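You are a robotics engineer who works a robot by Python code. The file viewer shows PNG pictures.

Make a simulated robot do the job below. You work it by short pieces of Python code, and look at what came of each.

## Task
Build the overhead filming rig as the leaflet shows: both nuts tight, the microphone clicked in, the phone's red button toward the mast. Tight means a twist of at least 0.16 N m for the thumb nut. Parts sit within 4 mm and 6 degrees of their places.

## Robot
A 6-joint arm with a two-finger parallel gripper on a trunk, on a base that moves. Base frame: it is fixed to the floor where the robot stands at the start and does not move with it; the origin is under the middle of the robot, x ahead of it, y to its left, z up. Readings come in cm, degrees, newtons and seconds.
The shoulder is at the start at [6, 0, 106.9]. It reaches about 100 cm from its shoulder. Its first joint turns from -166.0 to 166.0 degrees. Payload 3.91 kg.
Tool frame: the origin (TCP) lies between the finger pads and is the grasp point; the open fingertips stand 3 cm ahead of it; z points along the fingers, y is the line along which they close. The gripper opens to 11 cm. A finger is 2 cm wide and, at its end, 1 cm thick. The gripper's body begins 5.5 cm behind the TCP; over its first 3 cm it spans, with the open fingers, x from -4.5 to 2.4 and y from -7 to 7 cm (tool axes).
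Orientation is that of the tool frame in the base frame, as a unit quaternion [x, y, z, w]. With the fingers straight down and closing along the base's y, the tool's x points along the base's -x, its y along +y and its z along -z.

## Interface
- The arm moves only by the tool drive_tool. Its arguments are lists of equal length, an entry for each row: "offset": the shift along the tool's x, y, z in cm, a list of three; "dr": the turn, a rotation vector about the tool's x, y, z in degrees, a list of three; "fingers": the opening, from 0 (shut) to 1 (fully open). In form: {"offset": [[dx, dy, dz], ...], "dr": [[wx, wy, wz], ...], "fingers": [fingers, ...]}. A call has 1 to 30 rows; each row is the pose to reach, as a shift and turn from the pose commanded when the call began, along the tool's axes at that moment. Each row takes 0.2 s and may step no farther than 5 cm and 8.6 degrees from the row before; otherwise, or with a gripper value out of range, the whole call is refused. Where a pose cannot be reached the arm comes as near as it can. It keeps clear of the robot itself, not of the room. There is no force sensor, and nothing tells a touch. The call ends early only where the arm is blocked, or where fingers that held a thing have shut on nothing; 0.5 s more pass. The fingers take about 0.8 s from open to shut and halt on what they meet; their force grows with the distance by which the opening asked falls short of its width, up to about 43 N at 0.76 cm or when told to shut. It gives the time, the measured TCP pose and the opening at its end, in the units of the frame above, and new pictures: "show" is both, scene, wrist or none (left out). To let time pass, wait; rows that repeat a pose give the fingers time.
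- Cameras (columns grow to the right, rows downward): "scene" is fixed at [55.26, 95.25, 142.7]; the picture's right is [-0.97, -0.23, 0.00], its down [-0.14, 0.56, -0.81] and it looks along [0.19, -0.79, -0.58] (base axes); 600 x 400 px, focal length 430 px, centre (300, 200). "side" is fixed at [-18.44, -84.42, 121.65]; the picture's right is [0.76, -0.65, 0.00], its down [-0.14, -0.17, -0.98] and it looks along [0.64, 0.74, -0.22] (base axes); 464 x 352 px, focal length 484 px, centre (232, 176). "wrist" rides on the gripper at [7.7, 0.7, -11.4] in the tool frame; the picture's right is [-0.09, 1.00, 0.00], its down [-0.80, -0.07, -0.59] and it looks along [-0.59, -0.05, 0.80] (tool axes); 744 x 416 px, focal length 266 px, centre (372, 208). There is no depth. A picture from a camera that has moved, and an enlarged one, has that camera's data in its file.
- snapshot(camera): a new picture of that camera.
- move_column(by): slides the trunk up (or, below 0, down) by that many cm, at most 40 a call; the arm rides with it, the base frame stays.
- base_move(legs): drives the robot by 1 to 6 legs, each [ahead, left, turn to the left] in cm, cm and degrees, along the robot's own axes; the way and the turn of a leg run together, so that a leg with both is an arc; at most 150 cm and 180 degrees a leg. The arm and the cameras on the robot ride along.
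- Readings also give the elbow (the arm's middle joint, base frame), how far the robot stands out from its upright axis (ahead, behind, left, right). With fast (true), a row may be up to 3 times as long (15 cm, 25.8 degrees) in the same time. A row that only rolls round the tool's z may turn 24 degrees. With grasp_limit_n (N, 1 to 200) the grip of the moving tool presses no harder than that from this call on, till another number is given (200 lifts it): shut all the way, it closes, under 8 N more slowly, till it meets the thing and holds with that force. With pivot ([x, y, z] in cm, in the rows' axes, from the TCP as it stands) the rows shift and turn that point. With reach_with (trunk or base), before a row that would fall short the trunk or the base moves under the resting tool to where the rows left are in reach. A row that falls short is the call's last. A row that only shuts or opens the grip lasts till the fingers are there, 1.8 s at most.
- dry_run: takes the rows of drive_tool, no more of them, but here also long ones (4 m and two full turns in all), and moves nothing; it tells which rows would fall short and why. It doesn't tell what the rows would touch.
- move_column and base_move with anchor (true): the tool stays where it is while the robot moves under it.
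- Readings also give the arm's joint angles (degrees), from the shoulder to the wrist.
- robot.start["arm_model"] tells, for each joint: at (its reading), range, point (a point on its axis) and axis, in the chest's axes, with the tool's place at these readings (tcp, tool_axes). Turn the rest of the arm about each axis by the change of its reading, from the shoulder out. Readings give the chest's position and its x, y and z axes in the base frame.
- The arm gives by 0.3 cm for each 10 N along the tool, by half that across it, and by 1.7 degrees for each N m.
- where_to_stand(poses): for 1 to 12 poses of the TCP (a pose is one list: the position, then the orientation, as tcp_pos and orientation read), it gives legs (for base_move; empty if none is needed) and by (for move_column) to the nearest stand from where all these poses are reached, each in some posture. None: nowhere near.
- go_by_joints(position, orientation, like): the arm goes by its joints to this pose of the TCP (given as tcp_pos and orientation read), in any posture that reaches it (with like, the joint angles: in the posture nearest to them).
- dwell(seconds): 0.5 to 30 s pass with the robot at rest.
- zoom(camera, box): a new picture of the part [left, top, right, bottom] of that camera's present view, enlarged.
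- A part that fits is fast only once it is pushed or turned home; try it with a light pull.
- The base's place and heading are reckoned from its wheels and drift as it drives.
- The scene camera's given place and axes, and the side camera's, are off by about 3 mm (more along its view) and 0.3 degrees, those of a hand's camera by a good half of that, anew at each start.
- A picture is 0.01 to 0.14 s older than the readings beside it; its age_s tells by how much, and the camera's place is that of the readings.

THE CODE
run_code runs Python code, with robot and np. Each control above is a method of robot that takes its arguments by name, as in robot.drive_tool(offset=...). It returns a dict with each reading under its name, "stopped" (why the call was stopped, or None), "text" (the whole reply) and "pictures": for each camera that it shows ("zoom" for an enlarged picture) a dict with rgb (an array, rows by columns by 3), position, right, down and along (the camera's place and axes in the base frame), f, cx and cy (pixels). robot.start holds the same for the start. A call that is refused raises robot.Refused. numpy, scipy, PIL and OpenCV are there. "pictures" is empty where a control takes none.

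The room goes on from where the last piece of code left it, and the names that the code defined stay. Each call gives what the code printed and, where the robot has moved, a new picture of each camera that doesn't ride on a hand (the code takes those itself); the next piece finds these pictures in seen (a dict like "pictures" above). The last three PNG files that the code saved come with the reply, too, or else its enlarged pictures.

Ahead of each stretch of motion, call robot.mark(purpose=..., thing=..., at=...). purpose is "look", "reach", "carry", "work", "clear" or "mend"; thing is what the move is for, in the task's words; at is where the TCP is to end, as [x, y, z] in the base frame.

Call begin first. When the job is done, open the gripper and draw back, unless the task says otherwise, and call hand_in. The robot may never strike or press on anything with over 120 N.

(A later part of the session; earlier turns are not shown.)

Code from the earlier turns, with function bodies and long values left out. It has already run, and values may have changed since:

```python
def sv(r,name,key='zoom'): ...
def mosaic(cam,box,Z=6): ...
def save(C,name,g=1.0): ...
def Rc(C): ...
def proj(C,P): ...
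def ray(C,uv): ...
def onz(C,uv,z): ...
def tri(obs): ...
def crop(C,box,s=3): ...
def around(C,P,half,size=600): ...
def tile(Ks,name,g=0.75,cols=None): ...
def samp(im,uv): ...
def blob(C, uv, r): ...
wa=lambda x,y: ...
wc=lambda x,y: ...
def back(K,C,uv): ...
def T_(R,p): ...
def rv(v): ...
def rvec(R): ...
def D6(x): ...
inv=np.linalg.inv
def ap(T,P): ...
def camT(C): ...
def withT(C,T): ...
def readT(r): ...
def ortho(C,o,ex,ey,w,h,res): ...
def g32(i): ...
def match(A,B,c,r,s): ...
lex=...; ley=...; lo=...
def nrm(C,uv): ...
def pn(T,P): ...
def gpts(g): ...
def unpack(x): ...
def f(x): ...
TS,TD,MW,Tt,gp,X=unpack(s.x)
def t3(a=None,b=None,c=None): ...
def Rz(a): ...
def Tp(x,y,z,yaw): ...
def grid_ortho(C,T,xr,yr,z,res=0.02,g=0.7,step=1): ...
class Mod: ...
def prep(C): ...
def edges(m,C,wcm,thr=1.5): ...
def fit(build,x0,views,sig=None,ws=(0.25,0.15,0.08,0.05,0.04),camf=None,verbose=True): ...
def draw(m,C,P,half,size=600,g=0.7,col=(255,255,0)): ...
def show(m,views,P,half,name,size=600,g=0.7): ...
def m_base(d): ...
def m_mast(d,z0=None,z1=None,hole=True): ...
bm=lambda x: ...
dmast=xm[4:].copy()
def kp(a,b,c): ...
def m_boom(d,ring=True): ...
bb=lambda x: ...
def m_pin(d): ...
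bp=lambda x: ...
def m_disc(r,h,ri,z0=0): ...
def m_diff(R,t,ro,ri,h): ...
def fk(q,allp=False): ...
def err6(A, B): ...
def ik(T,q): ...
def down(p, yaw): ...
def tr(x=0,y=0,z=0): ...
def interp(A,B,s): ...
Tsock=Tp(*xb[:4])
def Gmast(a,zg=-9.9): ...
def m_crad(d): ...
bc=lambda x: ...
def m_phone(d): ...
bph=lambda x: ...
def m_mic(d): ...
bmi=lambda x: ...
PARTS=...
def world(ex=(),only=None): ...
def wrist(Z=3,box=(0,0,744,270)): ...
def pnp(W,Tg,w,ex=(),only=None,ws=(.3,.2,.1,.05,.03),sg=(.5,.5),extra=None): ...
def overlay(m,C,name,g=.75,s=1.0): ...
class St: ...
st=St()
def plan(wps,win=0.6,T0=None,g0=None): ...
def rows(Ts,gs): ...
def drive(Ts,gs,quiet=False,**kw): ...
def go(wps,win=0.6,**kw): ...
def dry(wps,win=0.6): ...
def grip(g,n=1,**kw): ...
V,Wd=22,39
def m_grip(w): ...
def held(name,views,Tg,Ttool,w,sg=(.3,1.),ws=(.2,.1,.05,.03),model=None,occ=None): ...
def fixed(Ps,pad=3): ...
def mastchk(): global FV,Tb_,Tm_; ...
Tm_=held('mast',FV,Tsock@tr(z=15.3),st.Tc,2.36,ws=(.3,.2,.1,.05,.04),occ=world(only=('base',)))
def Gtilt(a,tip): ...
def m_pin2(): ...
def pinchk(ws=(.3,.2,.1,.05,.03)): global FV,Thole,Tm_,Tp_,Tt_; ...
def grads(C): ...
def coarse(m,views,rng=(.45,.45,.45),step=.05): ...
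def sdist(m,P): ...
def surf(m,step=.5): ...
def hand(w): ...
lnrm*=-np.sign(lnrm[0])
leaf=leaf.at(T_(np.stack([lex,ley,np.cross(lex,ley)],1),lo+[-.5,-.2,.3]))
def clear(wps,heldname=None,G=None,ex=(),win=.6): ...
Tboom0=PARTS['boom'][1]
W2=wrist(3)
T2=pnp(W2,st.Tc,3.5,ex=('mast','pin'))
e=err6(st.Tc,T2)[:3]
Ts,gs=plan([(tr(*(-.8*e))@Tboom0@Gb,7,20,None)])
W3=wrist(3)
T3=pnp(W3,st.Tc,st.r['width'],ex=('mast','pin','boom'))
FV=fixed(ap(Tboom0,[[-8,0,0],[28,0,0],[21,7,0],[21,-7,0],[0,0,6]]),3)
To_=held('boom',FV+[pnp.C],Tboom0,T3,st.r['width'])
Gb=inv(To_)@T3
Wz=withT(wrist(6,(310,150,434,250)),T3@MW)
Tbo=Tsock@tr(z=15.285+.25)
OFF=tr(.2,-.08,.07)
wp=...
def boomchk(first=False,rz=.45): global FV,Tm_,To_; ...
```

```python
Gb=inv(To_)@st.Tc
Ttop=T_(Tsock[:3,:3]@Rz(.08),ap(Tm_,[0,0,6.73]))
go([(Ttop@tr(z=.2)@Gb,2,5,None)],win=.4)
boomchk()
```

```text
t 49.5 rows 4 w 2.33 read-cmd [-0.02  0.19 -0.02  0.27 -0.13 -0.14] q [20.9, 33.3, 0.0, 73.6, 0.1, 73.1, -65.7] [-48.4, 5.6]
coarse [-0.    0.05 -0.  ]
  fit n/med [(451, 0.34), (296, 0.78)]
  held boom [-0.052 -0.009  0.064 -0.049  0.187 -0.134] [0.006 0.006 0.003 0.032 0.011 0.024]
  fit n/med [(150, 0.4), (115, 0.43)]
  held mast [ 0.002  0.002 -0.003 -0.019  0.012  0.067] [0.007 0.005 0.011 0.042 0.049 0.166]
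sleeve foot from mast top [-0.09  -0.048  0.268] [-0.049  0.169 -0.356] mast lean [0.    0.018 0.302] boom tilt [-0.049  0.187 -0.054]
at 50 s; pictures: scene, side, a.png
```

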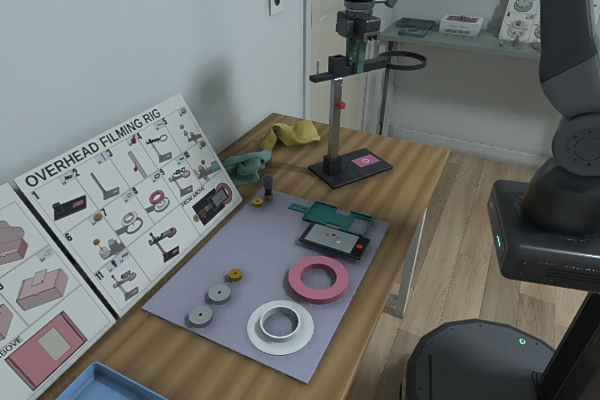

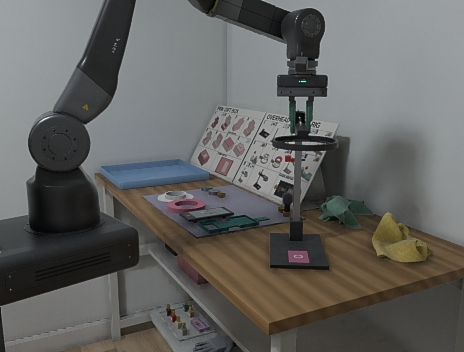

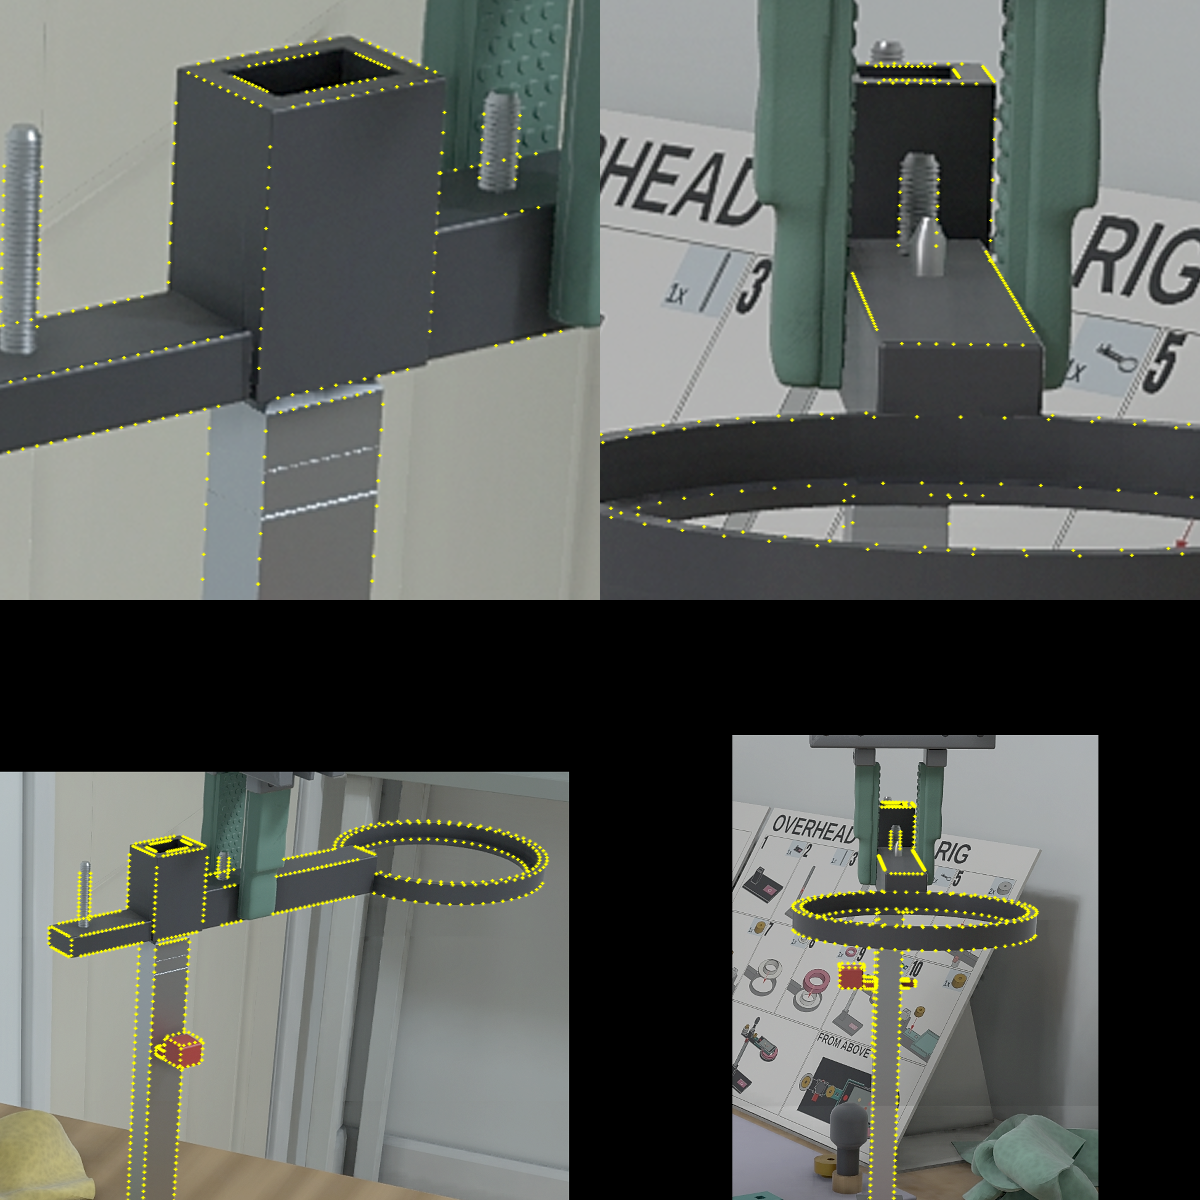

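```python
d=Ttop[:3,3]-To_[:3,3];d[2]=0
A=tr(*(d*.85))@st.Tc
go([(tr(z=-.2)@A,.8,5,None),(tr(z=-.9)@A,1.5,5,None),(tr(z=-5.2)@A,3,5,None)],win=.4)
Gb=inv(To_)@st.Tprev
boomchk(rz=1.7)
```

```text
t 52.4 rows 13 w 2.33 read-cmd [-0.17  0.28 -0.1  -0.16 -0.3  -0.1 ] q [20.9, 36.4, 0.0, 77.9, -0.2, 65.5, -65.5] [-48.4, 5.6]
coarse [-0.05  0.05  0.  ]
  fit n/med [(437, 0.44), (280, 0.66)]
  held boom [-0.015  0.008 -0.051  0.283 -0.228  0.015] [0.006 0.006 0.004 0.033 0.012 0.022]
  fit n/med [(160, 0.41), (111, 0.33)]
  held mast [-0.021 -0.062  0.005  0.197 -0.083  0.106] [0.008 0.006 0.005 0.041 0.051 0.216]
sleeve foot from mast top [-0.007 -0.006 -4.988] [ 0.036  0.022 -0.447] mast lean [ 0.198 -0.064  0.408] boom tilt [ 0.234 -0.042 -0.039]
at 52 s; pictures: scene, side, a.png
```

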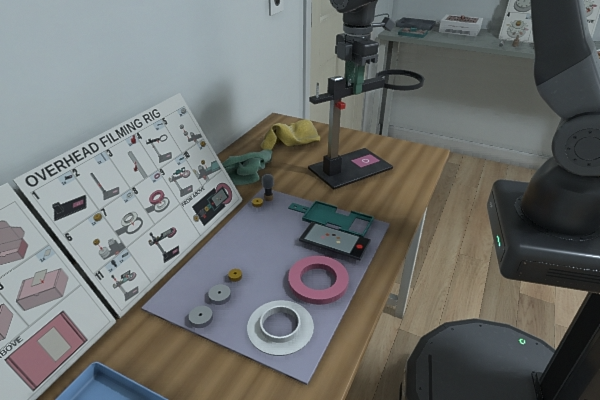

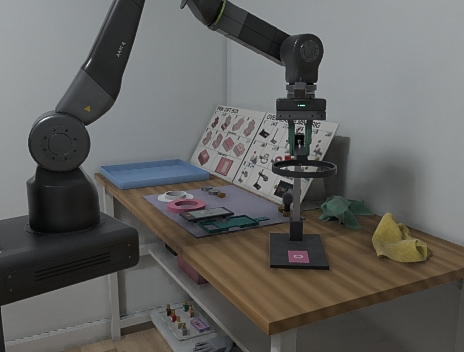

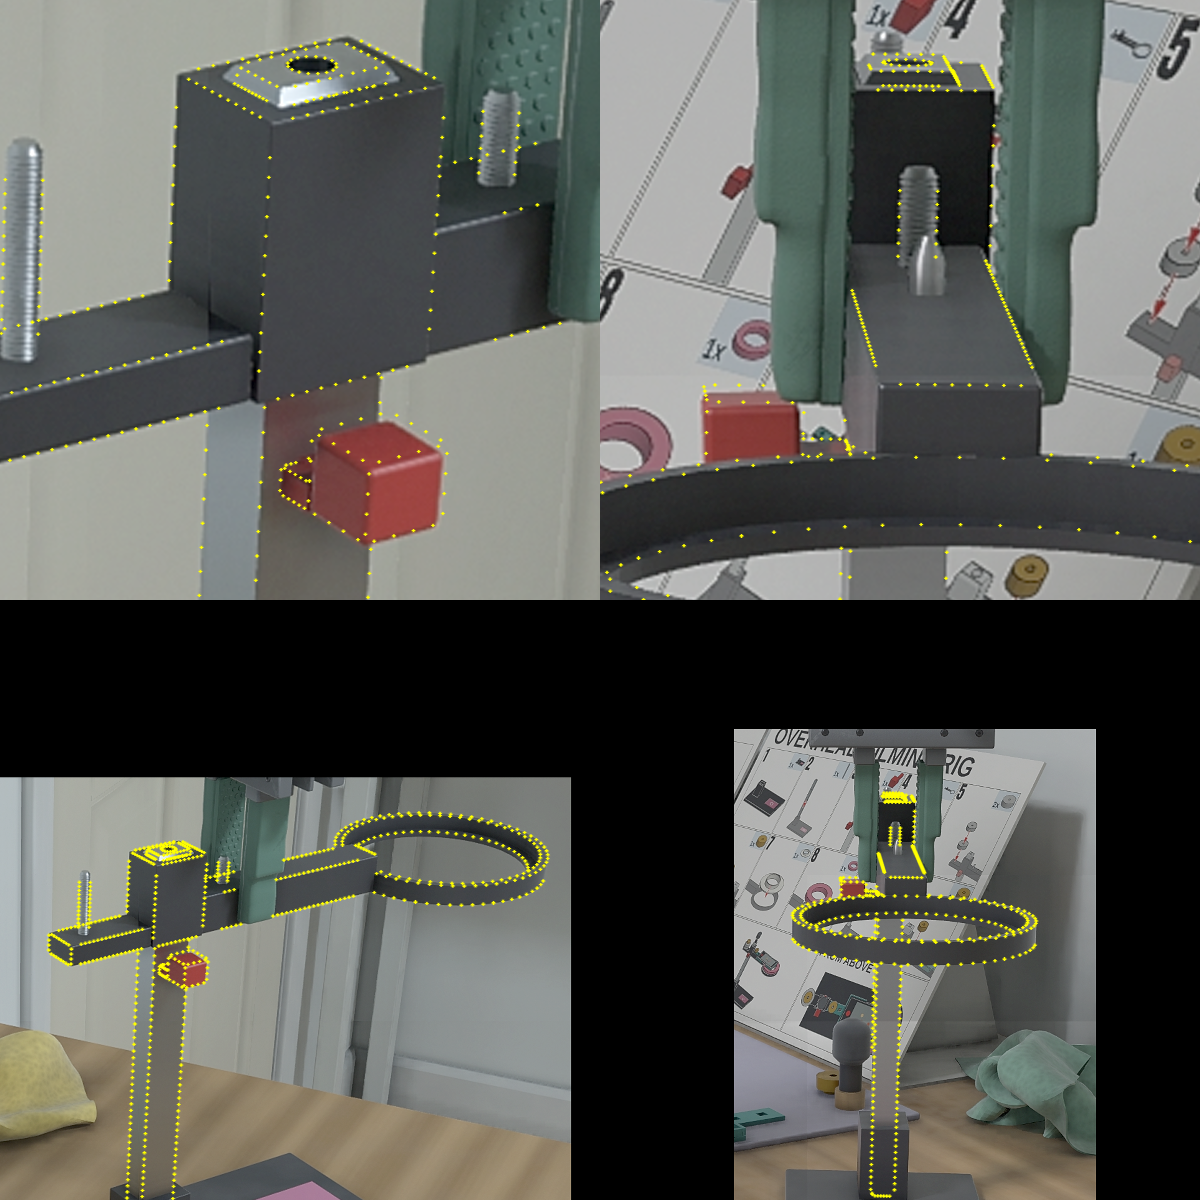

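```python
Gb=inv(To_)@st.Tc
go([(tr(*(Tsock[:3,:3]@[0.01,.04,-1.58]))@st.Tc,2,5,None)],win=.4)
boomchk()
```

```text
t 53.8 rows 6 w 2.33 read-cmd [-0.11  0.38 -0.02 -0.11 -0.41 -0.25] q [20.9, 37.5, 0.0, 78.8, -0.1, 63.5, -65.6] [-48.4, 5.6]
coarse [-0.   -0.05  0.05]
  fit n/med [(397, 0.46), (280, 0.67)]
  held boom [-0.003 -0.015  0.033 -0.03   0.109 -0.005] [0.006 0.006 0.004 0.033 0.013 0.022]
  fit n/med [(159, 0.41), (115, 0.32)]
  held mast [ 0.011  0.031 -0.003 -0.085  0.019 -0.049] [0.007 0.005 0.005 0.033 0.046 0.165]
sleeve foot from mast top [ 0.023  0.017 -6.482] [ 0.091  0.113 -0.403] mast lean [ 0.113 -0.045  0.359] boom tilt [ 0.204  0.068 -0.044]
at 54 s; pictures: scene, side, a.png
```

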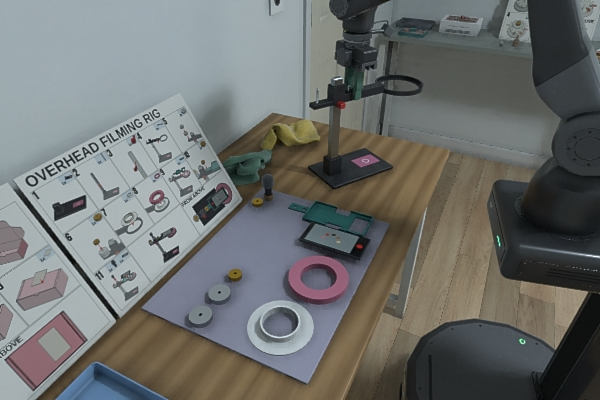

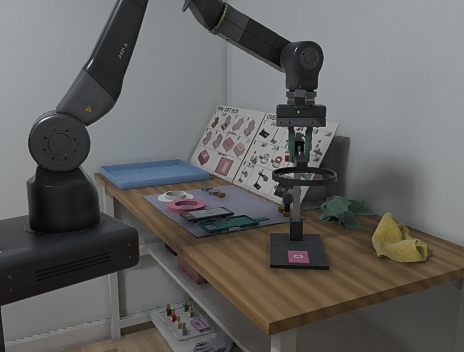

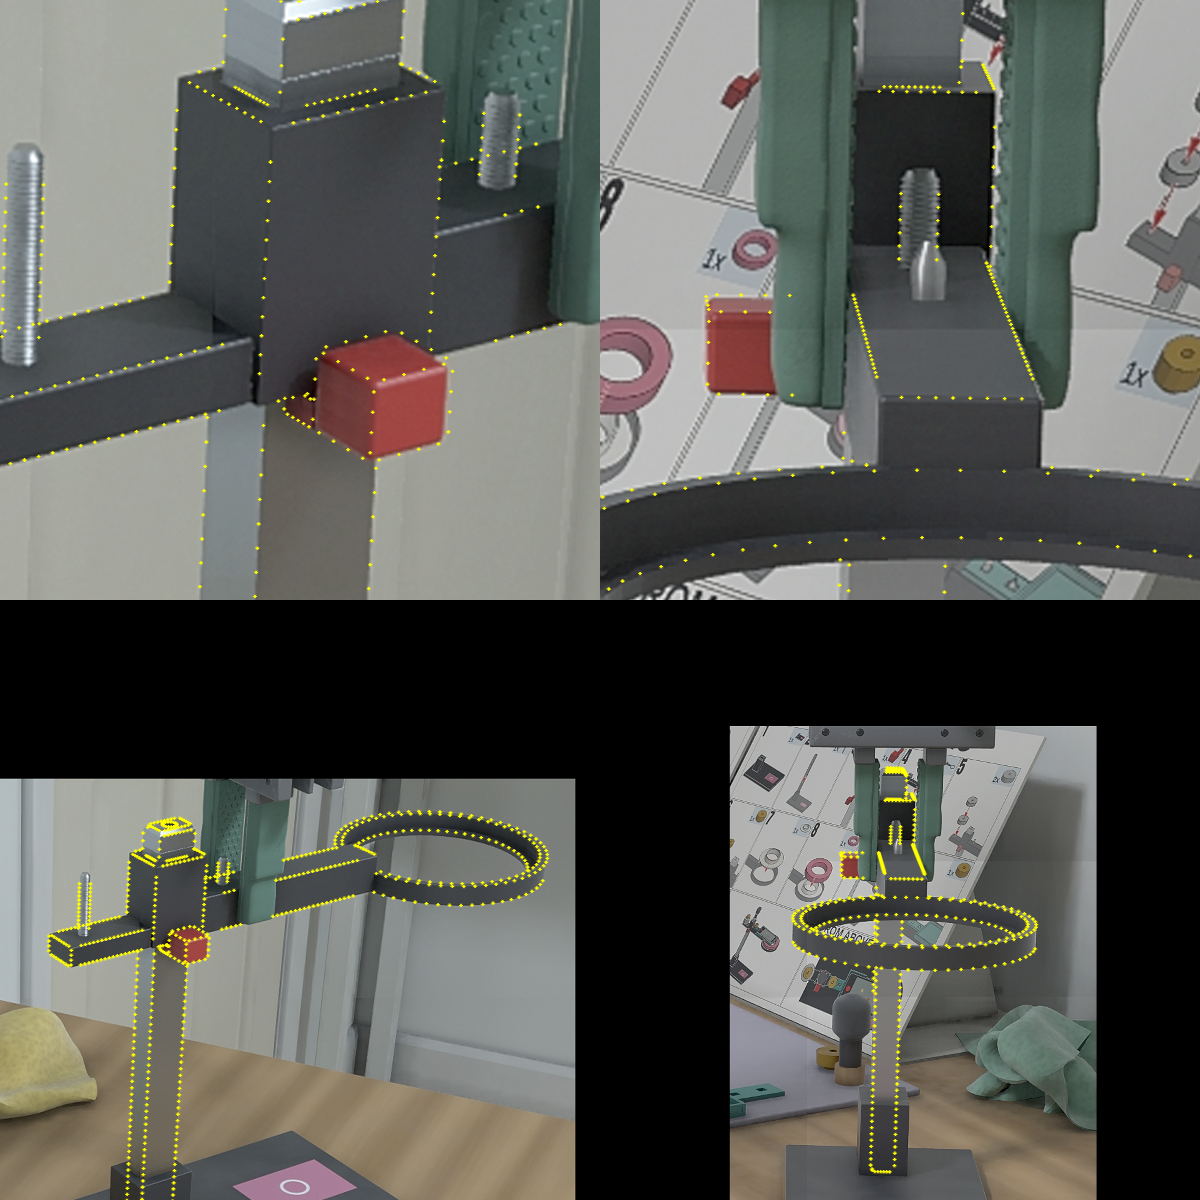

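```python
PARTS['boom']=(PARTS['boom'][0],To_)
st.Tc=tr(-.15,.08,-.02)@st.Tc
robot.mark(purpose='clear',thing='boom arm',at=(tr(z=8)@st.Tc)[:3,3].round(1).tolist())
grip(5.4)
Tg=down(PARTS['w1'][1][:3,3]+[0,0,3.17],225)
wp=[(tr(z=8)@st.Tc,16,30,None),(tr(3,12,7)@st.Tc,V,30,None),(tr(z=7)@Tg,V,Wd,None),(tr(z=2.5)@Tg,10,30,None)]
dry(wp);clear(wp)
robot.mark(purpose='reach',thing='counterweight',at=Tg[:3,3].round(1).tolist())
go(wp)
RIG=['mast','pin','boom']
W2=wrist(3);T2=pnp(W2,st.Tc,5.4,ex=RIG);print(err6(st.Tc,T2))
overlay(pnp.m,pnp.C,'a.png',s=.7)
```

```text
t 54.6 rows 1 w 5.46 read-cmd [ 0.06  0.31 -0.02 -0.05 -0.26 -0.1 ] q [20.9, 37.6, 0.0, 78.7, -0.1, 63.5, -65.6] [-48.4, 5.6]
22 rows; max step 4.31 0.02 every row is in reach
clearance 1.5 1.5 2.8 2.7 1.5 1.2 3.7 5.4 7.0 10.3 13.7 15.1 15.3 14.3 12.5 10.0 8.1 6.2 4.4 2.7 1.8 1.6
t 60.1 rows 22 w 5.46 read-cmd [ 0.34  0.16  0.   -0.32 -0.13 -0.33] q [-29.1, 71.9, 0.0, 43.9, -0.3, 64.2, -15.4] [-48.4, 5.6]
  fit n/med [(309, 0.48)]
[ 0.177 -0.077 -0.014 -0.181 -0.062 -0.285]
at 60 s; pictures: scene, side, a.png
```

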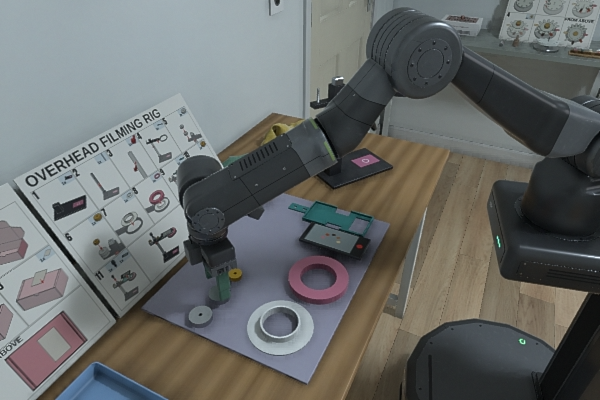

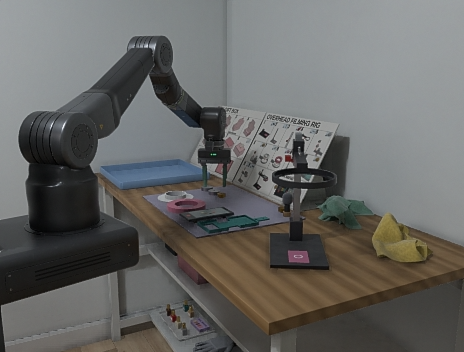

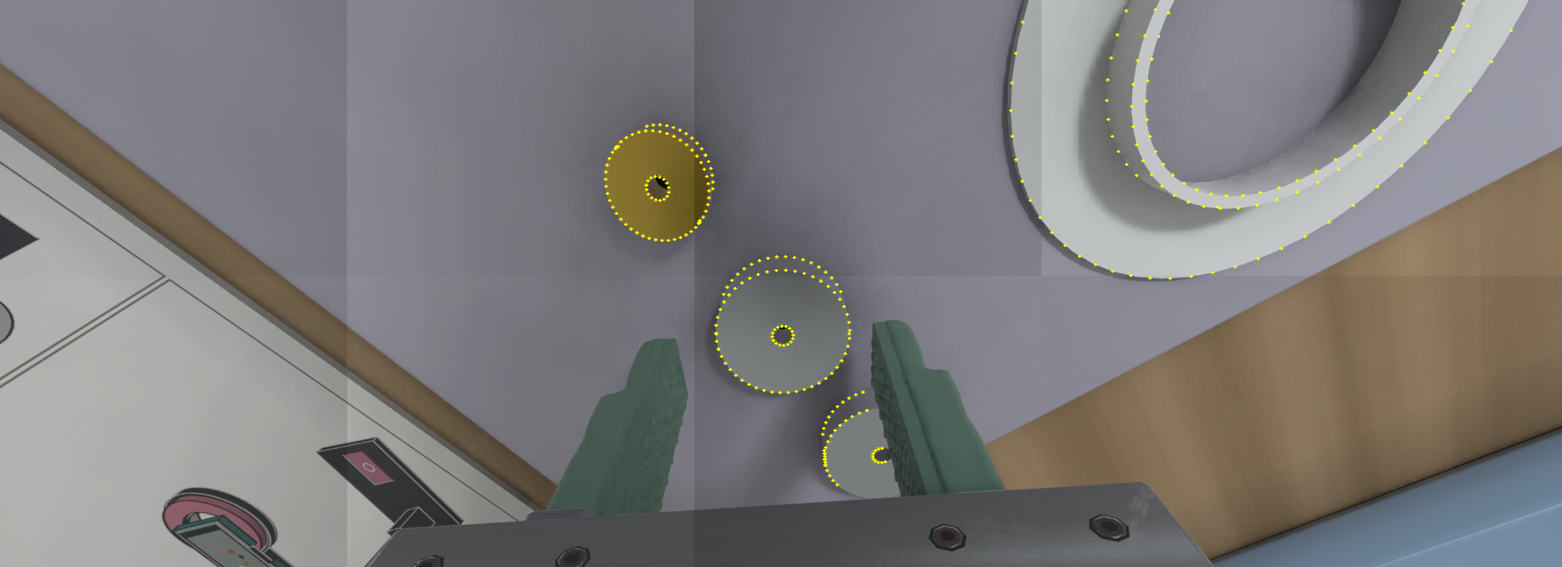

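```python
def pick(Tg,Tm,k=.8,v=6,**kw):
    e=err6(st.Tc,Tm)[:3];Ts,gs=plan([(tr(*(-k*e))@Tg,v,20,None)],.4);return drive(Ts+[Ts[-1]]*2,gs+[gs[-1],0],**kw)
pick(Tg,T2)
W3=wrist(3);T3=pnp(W3,st.Tc,st.r['width'],ex=RIG+['w1']);print(err6(st.Tc,T3))
Tw_=held('w1',[pnp.C],PARTS['w1'][1]@Tp(0,0,0,225),T3,st.r['width'],sg=(.3,.3,.005,.05,.05,.01))
Gw=inv(Tw_)@T3;print(Gw)
FV=fixed(ap(To_,[[-8,0,0],[28,0,0],[21,7,0],[21,-7,0],[0,0,7],[0,0,-20]]),3)
To_=held('boom',FV[1:],To_,T3,4.2,sg=(.1,.2,.03,.3,.8,.3),ws=(.4,.3,.2,.1,.05,.04));PARTS['boom']=(PARTS['boom'][0],To_)
Tst=To_@tr(-5.6,0,0)
wp=[(tr(z=6)@st.Tc,14,30,None),(tr(1,7,0)@Tst@tr(z=9.5)@Gw,V,30,None),(Tst@tr(z=8.5)@Gw,14,30,None),(Tst@tr(z=5.6)@Gw,6,30,None)]
dry(wp);clear(wp,'w1',Gw)
robot.mark(purpose='carry',thing='counterweight',at=(Tst@tr(z=1.2)@Gw)[:3,3].round(1).tolist())
go(wp)
def m_studs():
    m=Mod();m.circ([-5.6,0,HS1],.19,'flat',12);m.circ([4.0,0,HS2],.19,'flat',12);m.ocyl([-5.6,0],.3,1.2,HS1-.15);m.ocyl([4,0],.3,2.2,HS2-.15);return m
HS1,HS2=4.9,3.9
def partchk(name,G,G0,target,box=(250,40,490,250),ws=(.15,.1,.07,.05,.03),extra=(),half=3.5,sgp=(.6,.6,.01),rng=(.4,.4,.3),Z=6,sgg=.05):
    """joint fit of the rig's head, the held part and the hand; target: pose in the boom's frame"""
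    global FV,To_,Wv
    To0=PARTS['boom'][1];Tp0=st.Tc@inv(G);w=st.r['width']
    FV=fixed(ap(To0,[[-9,0,0],[28,0,0],[21,7,0],[21,-7,0],[-6,0,9],[21,0,9],[0,0,-20]]),3);W=wrist(Z,box);prep(W)
    rig=world(only=['boom','mast','pin']+list(extra)).at(inv(To0))
    d=coarse(PARTS['boom'][0].at(To0)+m_grip(w).at(st.Tc)+rig.at(To0).solids(),FV,(.35,.35,.1));To0=tr(*d)@To0
    fm=Mod()
    for sy in(1,-1): fm.box([-1,sy*(w/2+.53)-.45,0.2],[1,sy*(w/2+.53)+.45,3],(5,0,10))
    d2=coarse(PARTS[name][0].at(Tp0)+fm.at(Tp0@G0)+rig.at(To0).solids(),FV,rng);print('coarse',d,d2);Tp0=tr(*d2)@Tp0
    rig=PARTS['boom'][0]+m_mast(dmast,z0=0).at(tr(z=-.248))+world(only=list(extra)).at(inv(PARTS['boom'][1]))+world(only=['pin','mast']).at(inv(PARTS['boom'][1])).solids()
    tool=lambda x:Tp0@D6(x[6:12])@D6(x[12:18])@G0
    bs=world(only=('base',))
    build=lambda x:rig.at(To0@D6(x[:6]))+PARTS[name][0].at(Tp0@D6(x[6:12]))+m_grip(w).at(tool(x))+bs
    cf=lambda x:FV+[withT(W,tool(x)@MW)]
    x=fit(build,np.zeros(18),FV+[W],sig=[.2,.2,.05,.4,.4,.5]+[.3]*3+list(sgp)+[sgg]*3+[.5]*3,camf=cf,ws=ws)
    print(x.reshape(3,6));To_=To0@D6(x[:6]);Tp=Tp0@D6(x[6:12]);Dl=To_@inv(PARTS['boom'][1])
    for k in RIG: PARTS[k]=(PARTS[k][0],Dl@PARTS[k][1])
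    E=inv(To_@target)@Tp;print('part from target',E[:3,3],rvec(E[:3,:3]),'| boom',(inv(Tsock)@To_)[:3,3],rvec((inv(Tsock)@To_)[:3,:3]),'| tool err',err6(st.Tc,tool(x)))
    Wv=cf(x)[2];partchk.tool=tool(x);partchk.m=build(x)
    tile([draw(build(x),C,Tp[:3,3],half,640) for C in cf(x)],'a.png',1)
    return Tp
Gw0=Gw.copy();Tw_=partchk('w1',Gw,Gw0,tr(-5.6,0,4.9))
```

```text
t 62.3 rows 6 w 3.93 read-cmd [ 0.14  0.25  0.1   0.04 -0.11  0.18] q [-29.3, 73.7, 0.0, 44.4, -0.1, 61.7, -15.8] [-48.4, 5.6]
  fit n/med [(185, 0.44)]
[ 0.006 -0.022 -0.014  0.062 -0.168  0.115]
  fit n/med [(72, 0.31)]
  held w1 [ 0.017 -0.116  0.    -0.002  0.003 -0.   ] [0.005 0.005 0.005 0.05  0.049 0.01 ]
[[ 1.     0.002 -0.003  0.05 ]
 [ 0.002 -1.     0.001 -0.008]
 [-0.003 -0.001 -1.     3.167]
 [ 0.     0.     0.     1.   ]]
  fit n/med [(344, 0.54)]
  held boom [ 0.074 -0.    -0.006 -0.08   1.014  0.062] [0.067 0.007 0.012 0.043 0.027 0.024]
21 rows; max step 4.34 0.12 every row is in reach
clearance 2.0/1.7 2.1/1.8 3.6/3.4 5.6/5.4 7.9/7.7 10.2/10.0 12.9/12.7 15.9/15.6 16.2/16.8 16.3/16.7 15.3/15.6 12.0/12.2 9.5/9.6 8.5/8.4 8.2/7.5 6.1/5.2 4.5/3.4 3.6/2.4 3.3/2.1 3.1/2.0 3.1/1.9
t 67.7 rows 21 w 3.93 read-cmd [ 0.04  0.25  0.05  0.06 -0.01  0.22] q [11.6, 38.2, 0.0, 67.3, 1.0, 73.3, -57.0] [-48.4, 5.6]
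coarse [-0.05 -0.05  0.  ] [-0.05  0.05 -0.  ]
  fit n/med [(712, 0.49), (562, 0.52), (193, 0.44)]
[[-0.013 -0.006  0.002 -0.008 -0.024 -0.02 ]
 [-0.036 -0.026  0.031 -0.039  0.425  0.   ]
 [ 0.001 -0.003  0.005 -0.179 -0.008  0.275]]
part from target [-0.091 -0.094  0.73 ] [-0.03   0.449  0.02 ] | boom [ 0.137 -0.04  15.523] [ 0.116  1.058 -0.   ] | tool err [-0.054  0.07   0.036  0.444 -0.146  0.281]
at 68 s; pictures: scene, side, a.png
```

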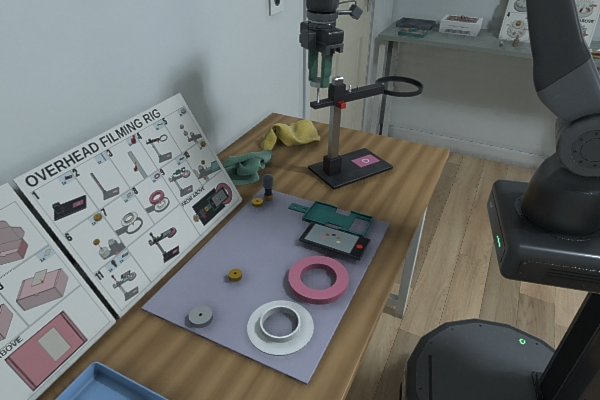

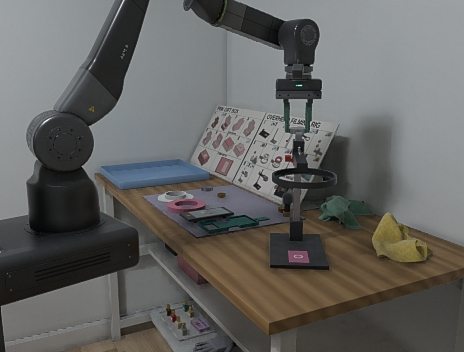

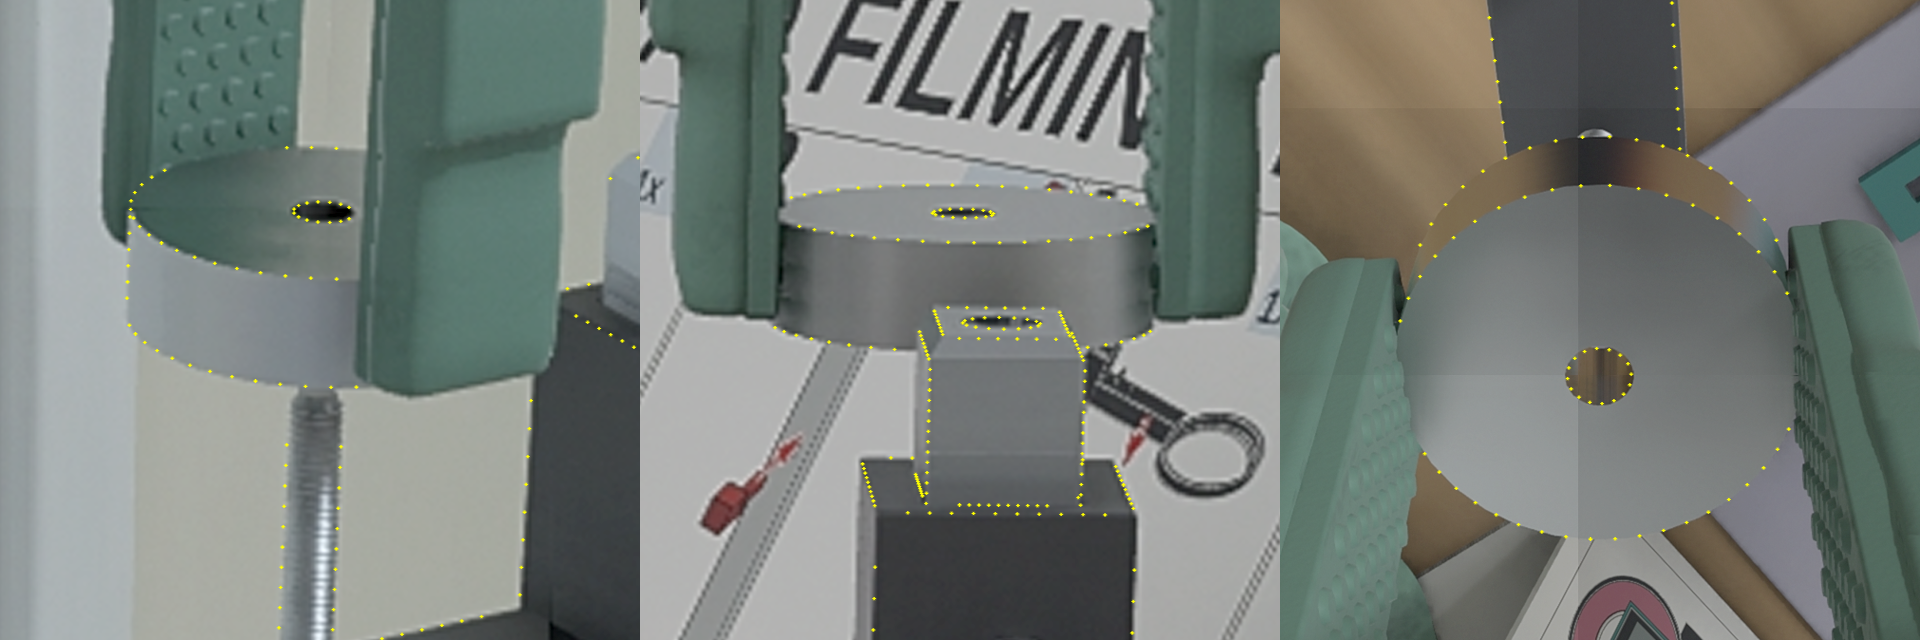

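```python
def shift_to(Tp,target,k=1.0):
    """commanded pose that takes the held part's origin to target (boom frame), turning nothing"""
    E=(inv(To_@target)@Tp)[:3,3];return tr(*(To_[:3,:3]@(-E*[k,k,1])))@st.Tc
def along(T,dz): return tr(*(To_[:3,2]*dz))@T
Gw=inv(Tw_)@st.Tc
A=shift_to(Tw_,tr(-5.6,0,5.1),.85)
go([(A,1.5,5,None),(along(A,-.7),1.5,5,None)],win=.3)
Tw_=partchk('w1',Gw,Gw0,tr(-5.6,0,4.9))
```

```text
t 69.2 rows 6 w 3.93 read-cmd [ 0.19  0.2  -0.01  0.06 -0.01  0.22] q [11.7, 39.2, 0.0, 68.0, 1.0, 71.7, -57.2] [-48.4, 5.6]
coarse [ 0.05 -0.1   0.  ] [ 0.1  -0.15 -0.1 ]
  fit n/med [(698, 0.47), (531, 0.58), (207, 0.62)]
[[-0.036 -0.029 -0.003 -0.206 -0.007 -0.054]
 [-0.049 -0.047  0.012 -0.08   0.282  0.   ]
 [-0.015 -0.002 -0.02  -0.171  0.2    0.428]]
part from target [-0.025  0.017 -0.584] [0.096 0.738 0.075] | boom [ 0.137  0.037 15.521] [-0.091  1.051 -0.052] | tool err [ 0.044 -0.023 -0.076  0.837 -0.446  0.437]
at 69 s; pictures: scene, side, a.png
```

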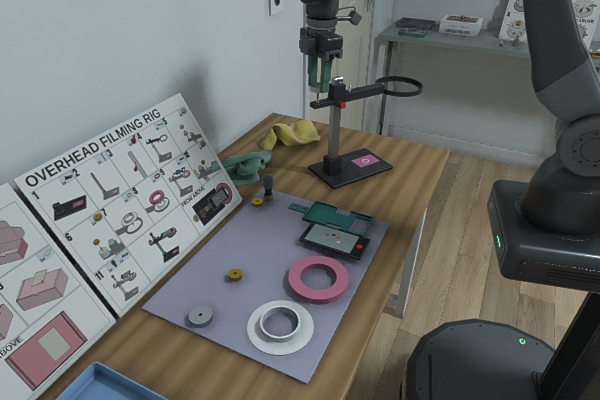

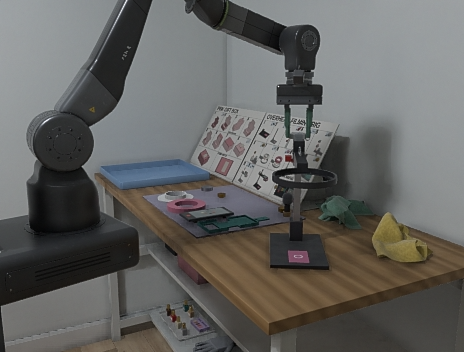

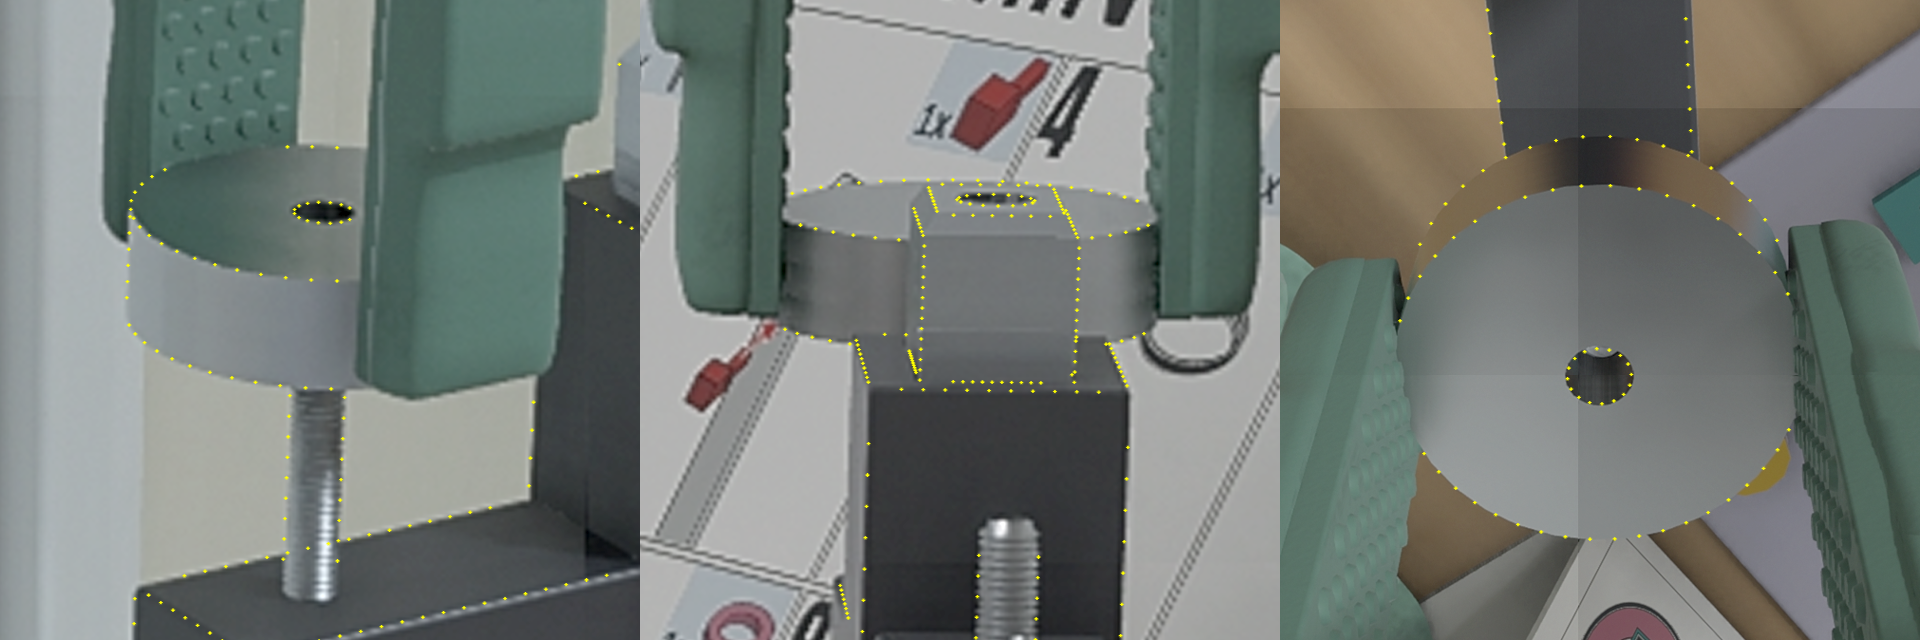

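```python
A=tr(*(To_[:3,:3]@[0,-.05,0]))@shift_to(Tw_,tr(-5.6,0,1.22),.8)
Ts,gs=plan([(A,3,5,None)],.4);drive(Ts,gs)
PARTS['w1']=(PARTS['w1'][0],To_@tr(-5.6,0,1.18));RIG.append('w1')
robot.mark(purpose='clear',thing='counterweight',at=(tr(z=6)@st.Tc)[:3,3].round(1).tolist())
grip(5.4)
Tg=down(PARTS['w2'][1][:3,3]+[0,0,3.19],225)
wp=[(tr(z=6.5)@st.Tc,14,30,None),(tr(3,10,6)@st.Tc,V,30,None),(tr(z=7)@Tg,V,Wd,None),(tr(z=2.5)@Tg,10,30,None)]
dry(wp);clear(wp)
robot.mark(purpose='reach',thing='second counterweight',at=Tg[:3,3].round(1).tolist())
go(wp)
W2=wrist(3);T2=pnp(W2,st.Tc,5.4,ex=RIG);print(err6(st.Tc,T2))
overlay(pnp.m,pnp.C,'a.png',s=.5)
```

```text
t 70.8 rows 7 w 3.93 read-cmd [ 0.07  0.33  0.11  0.06 -0.01  0.22] q [11.7, 40.9, 0.0, 70.5, 1.1, 67.5, -57.2] [-48.4, 5.6]
t 71.6 rows 1 w 5.46 read-cmd [ 0.05  0.3   0.08  0.   -0.16  0.07] q [11.7, 41.0, 0.0, 70.5, 1.1, 67.5, -57.2] [-48.4, 5.6]
21 rows; max step 4.34 0.11 every row is in reach
clearance 0.5 0.9 3.2 4.8 5.4 6.9 9.5 12.7 16.3 16.8 17.1 16.3 14.1 12.1 10.1 8.4 6.4 4.5 2.7 1.8 1.6
t 76.7 rows 21 w 5.46 read-cmd [ 0.19  0.22  0.23 -0.17 -0.19  0.03] q [-32.6, 76.9, 0.0, 31.9, -0.2, 70.9, -12.3] [-48.4, 5.6]
  fit n/med [(119, 0.45)]
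[ 0.151 -0.082  0.213 -0.044 -0.272 -0.034]
at 77 s; pictures: scene, side, a.png
```

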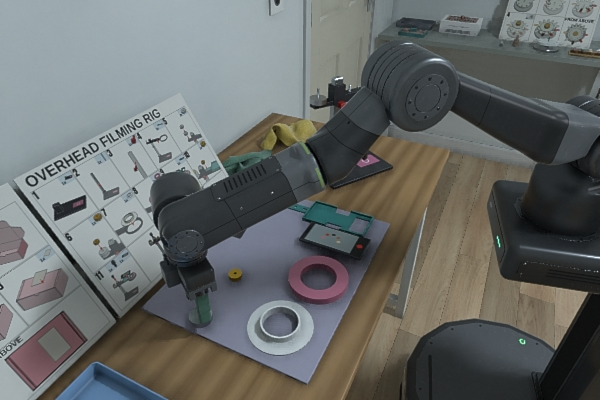

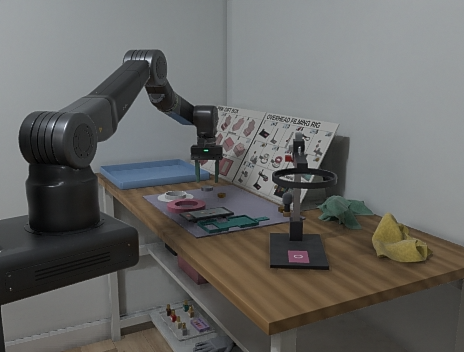

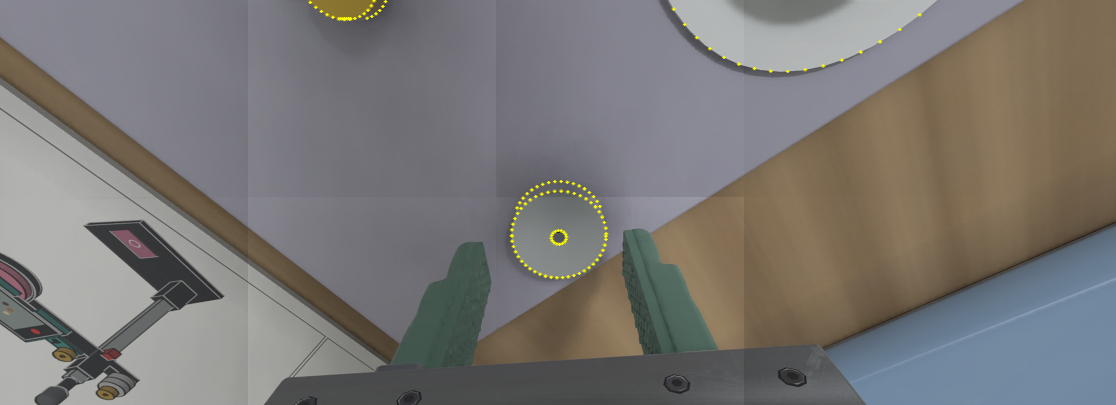

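```python
pick(Tg,T2,k=np.array([.6,.6,.25]))
W3=wrist(3);T3=pnp(W3,st.Tc,st.r['width'],ex=RIG+['w2'],sg=(.2,.25));print(err6(st.Tc,T3))
Tw_=held('w2',[pnp.C],PARTS['w2'][1]@Tp(0,0,0,225),T3,st.r['width'],sg=(.3,.3,.05,.05,.05,.01))
Gw=inv(Tw_)@T3;print(Gw)
Tst=To_@tr(-5.6+.07,-.04+.03,0)
wp=[(tr(z=6)@st.Tc,14,30,None),(tr(1,7,0)@Tst@tr(z=9.5)@Gw,V,30,None),(Tst@tr(z=8.5)@Gw,14,30,None),(Tst@tr(z=5.5)@Gw,6,30,None)]
dry(wp);clear(wp,'w2',Gw)
robot.mark(purpose='carry',thing='second counterweight',at=(Tst@tr(z=2.4)@Gw)[:3,3].round(1).tolist())
go(wp)
Gw0=Gw.copy();Tw_=partchk('w2',Gw,Gw0,tr(-5.6,0,4.9),extra=['w1'])
```

```text
t 78.8 rows 6 w 3.95 read-cmd [ 0.07  0.16  0.02 -0.26  0.02  0.18] q [-32.6, 79.3, 0.0, 31.4, -0.2, 69.2, -12.3] [-48.4, 5.6]
  fit n/med [(34, 0.59)]
[ 0.159 -0.084  0.019 -0.045 -0.069  0.021]
  fit n/med [(71, 0.48)]
  held w2 [-0.006  0.084  0.005 -0.002 -0.006 -0.   ] [0.012 0.005 0.02  0.05  0.05  0.01 ]
[[ 1.     0.    -0.    -0.017]
 [ 0.    -1.     0.001 -0.011]
 [-0.    -0.001 -1.     3.152]
 [ 0.     0.     0.     1.   ]]
22 rows; max step 4.4 0.09 every row is in reach
clearance 7.9/8.1 7.9/8.1 8.2/8.3 8.1/8.1 8.1/7.9 9.6/9.5 11.7/11.6 14.0/13.8 16.9/16.8 17.6/18.1 17.3/17.7 15.7/16.2 12.3/12.5 9.2/9.4 7.5/7.5 6.9/6.8 6.1/5.2 4.5/3.4 3.6/2.3 3.3/2.0 3.1/1.9 3.0/1.8
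t 84.4 rows 22 w 3.95 read-cmd [ 0.03  0.3   0.04 -0.01 -0.17 -0.24] q [11.7, 38.5, 0.0, 67.1, 1.0, 73.6, -56.6] [-48.4, 5.6]
coarse [-0.05 -0.    0.  ] [-0.05 -0.   -0.  ]
  fit n/med [(762, 0.61), (591, 0.6), (246, 0.82)]
[[-0.04  -0.01  -0.01   0.182 -0.023  0.077]
 [-0.023 -0.004 -0.007  0.376  0.141 -0.   ]
 [-0.015  0.005 -0.012  0.031  0.741 -0.452]]
part from target [0.09  0.02  0.606] [ 0.195  0.164 -0.078] | boom [ 0.132 -0.008 15.511] [0.091 1.028 0.024] | tool err [-0.073  0.008 -0.019  0.339 -0.907 -0.459]
at 84 s; pictures: scene, side, a.png
```

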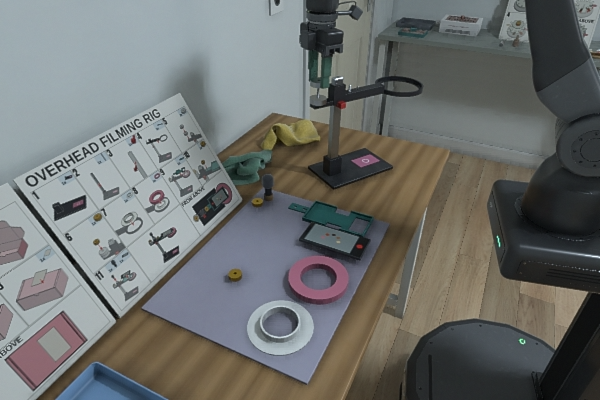

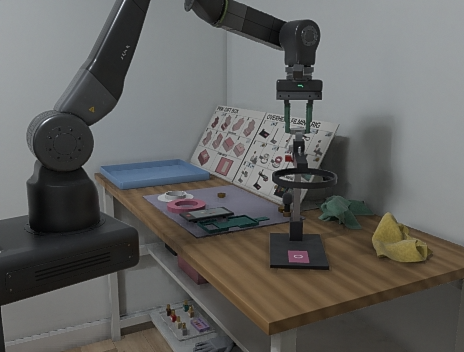

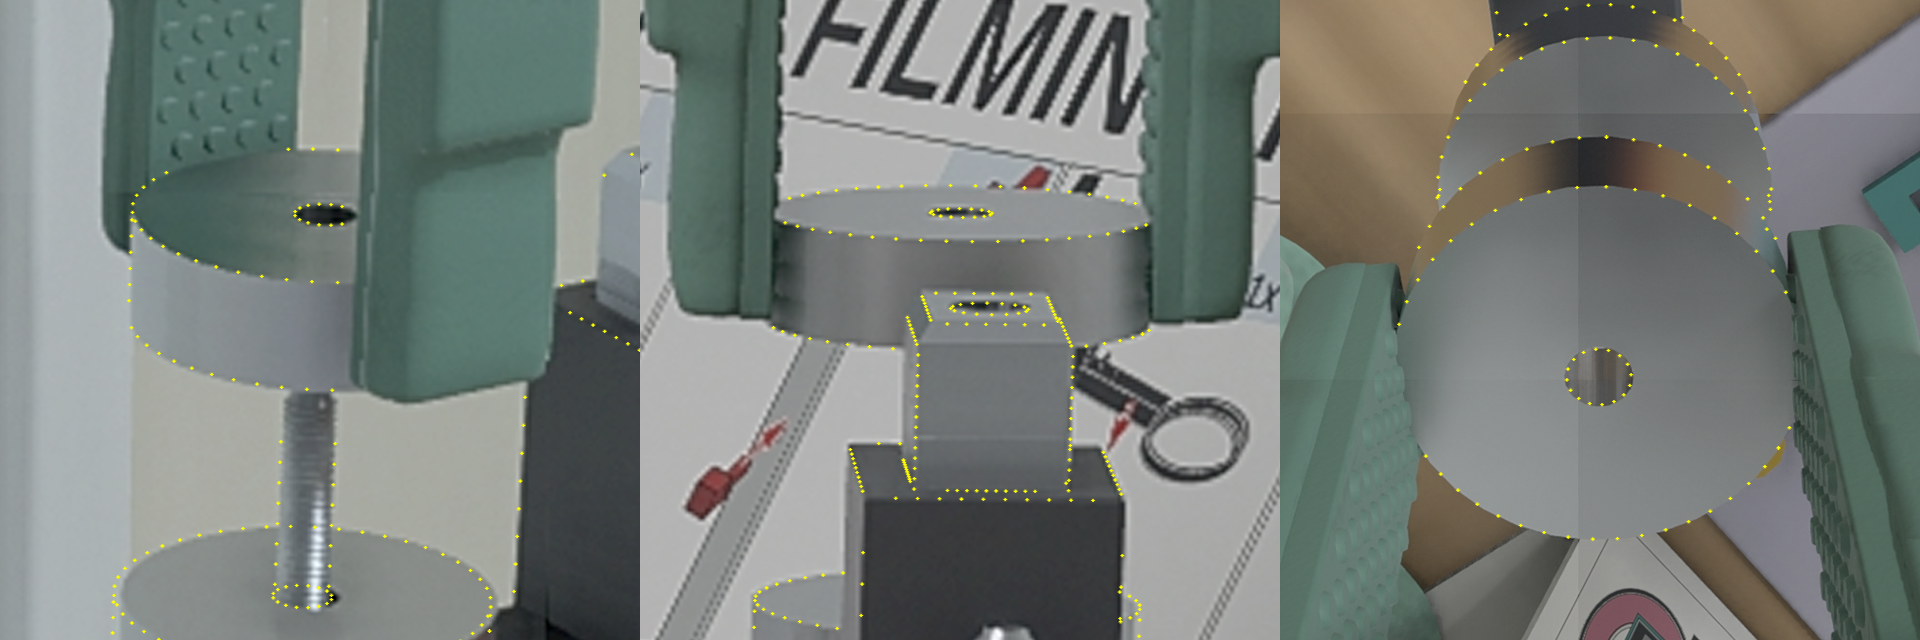

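```python
Gw=inv(Tw_)@st.Tc
A=shift_to(Tw_,tr(-5.6,0,5.1),.8)
go([(A,1.5,5,None),(along(A,-.75),1.5,5,None)],win=.3)
Tw_=partchk('w2',Gw,Gw0,tr(-5.6,0,4.9))
E=(inv(To_@tr(-5.6,0,4.9))@Tw_)[:3,3]
if E[2]<-.45 and np.hypot(*E[:2])<.07:
    A=shift_to(Tw_,tr(-5.6,0,2.41),.8);Ts,gs=plan([(A,3,5,None)],.4);drive(Ts,gs)
    Gw=inv(Tw_)@st.Tprev;Tw_=partchk('w2',Gw,Gw0,tr(-5.6,0,2.38))
```

```text
t 85.9 rows 6 w 3.95 read-cmd [ 0.04  0.24 -0.01 -0.01 -0.17 -0.24] q [11.6, 39.3, 0.0, 67.8, 1.0, 72.1, -56.5] [-48.4, 5.6]
coarse [-0. -0.  0.] [ 0.05 -0.   -0.  ]
  fit n/med [(670, 0.51), (522, 0.63), (197, 0.73)]
[[-0.001  0.006  0.001  0.004  0.004 -0.023]
 [-0.012 -0.019  0.022 -0.316 -0.042  0.   ]
 [-0.027  0.001 -0.035 -0.178  0.735  0.113]]
part from target [-0.029  0.013 -0.53 ] [-0.125  0.118 -0.054] | boom [ 0.132 -0.002 15.512] [0.095 1.032 0.   ] | tool err [ 0.     0.023 -0.02   0.669 -0.512  0.114]
t 87.3 rows 6 w 3.95 read-cmd [ 0.06  0.29  0.11  0.06 -0.02 -0.23] q [11.6, 40.3, 0.0, 69.3, 1.1, 69.5, -56.5] [-48.4, 5.6]
coarse [-0.05 -0.    0.  ] [-0.1   0.05  0.05]
  fit n/med [(646, 0.54), (505, 0.62), (207, 0.58)]
[[-0.035 -0.018  0.001  0.146  0.     0.025]
 [-0.094 -0.018  0.013 -0.079  0.679  0.   ]
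 [-0.028  0.004 -0.036 -0.106  0.709  0.163]]
part from target [-0.065 -0.059  0.093] [-0.35   0.797 -0.081] | boom [ 0.132 -0.055 15.514] [0.241 1.032 0.024] | tool err [-0.067  0.125  0.043  1.133 -0.971  0.164]
at 87 s; pictures: scene, side, a.png
```

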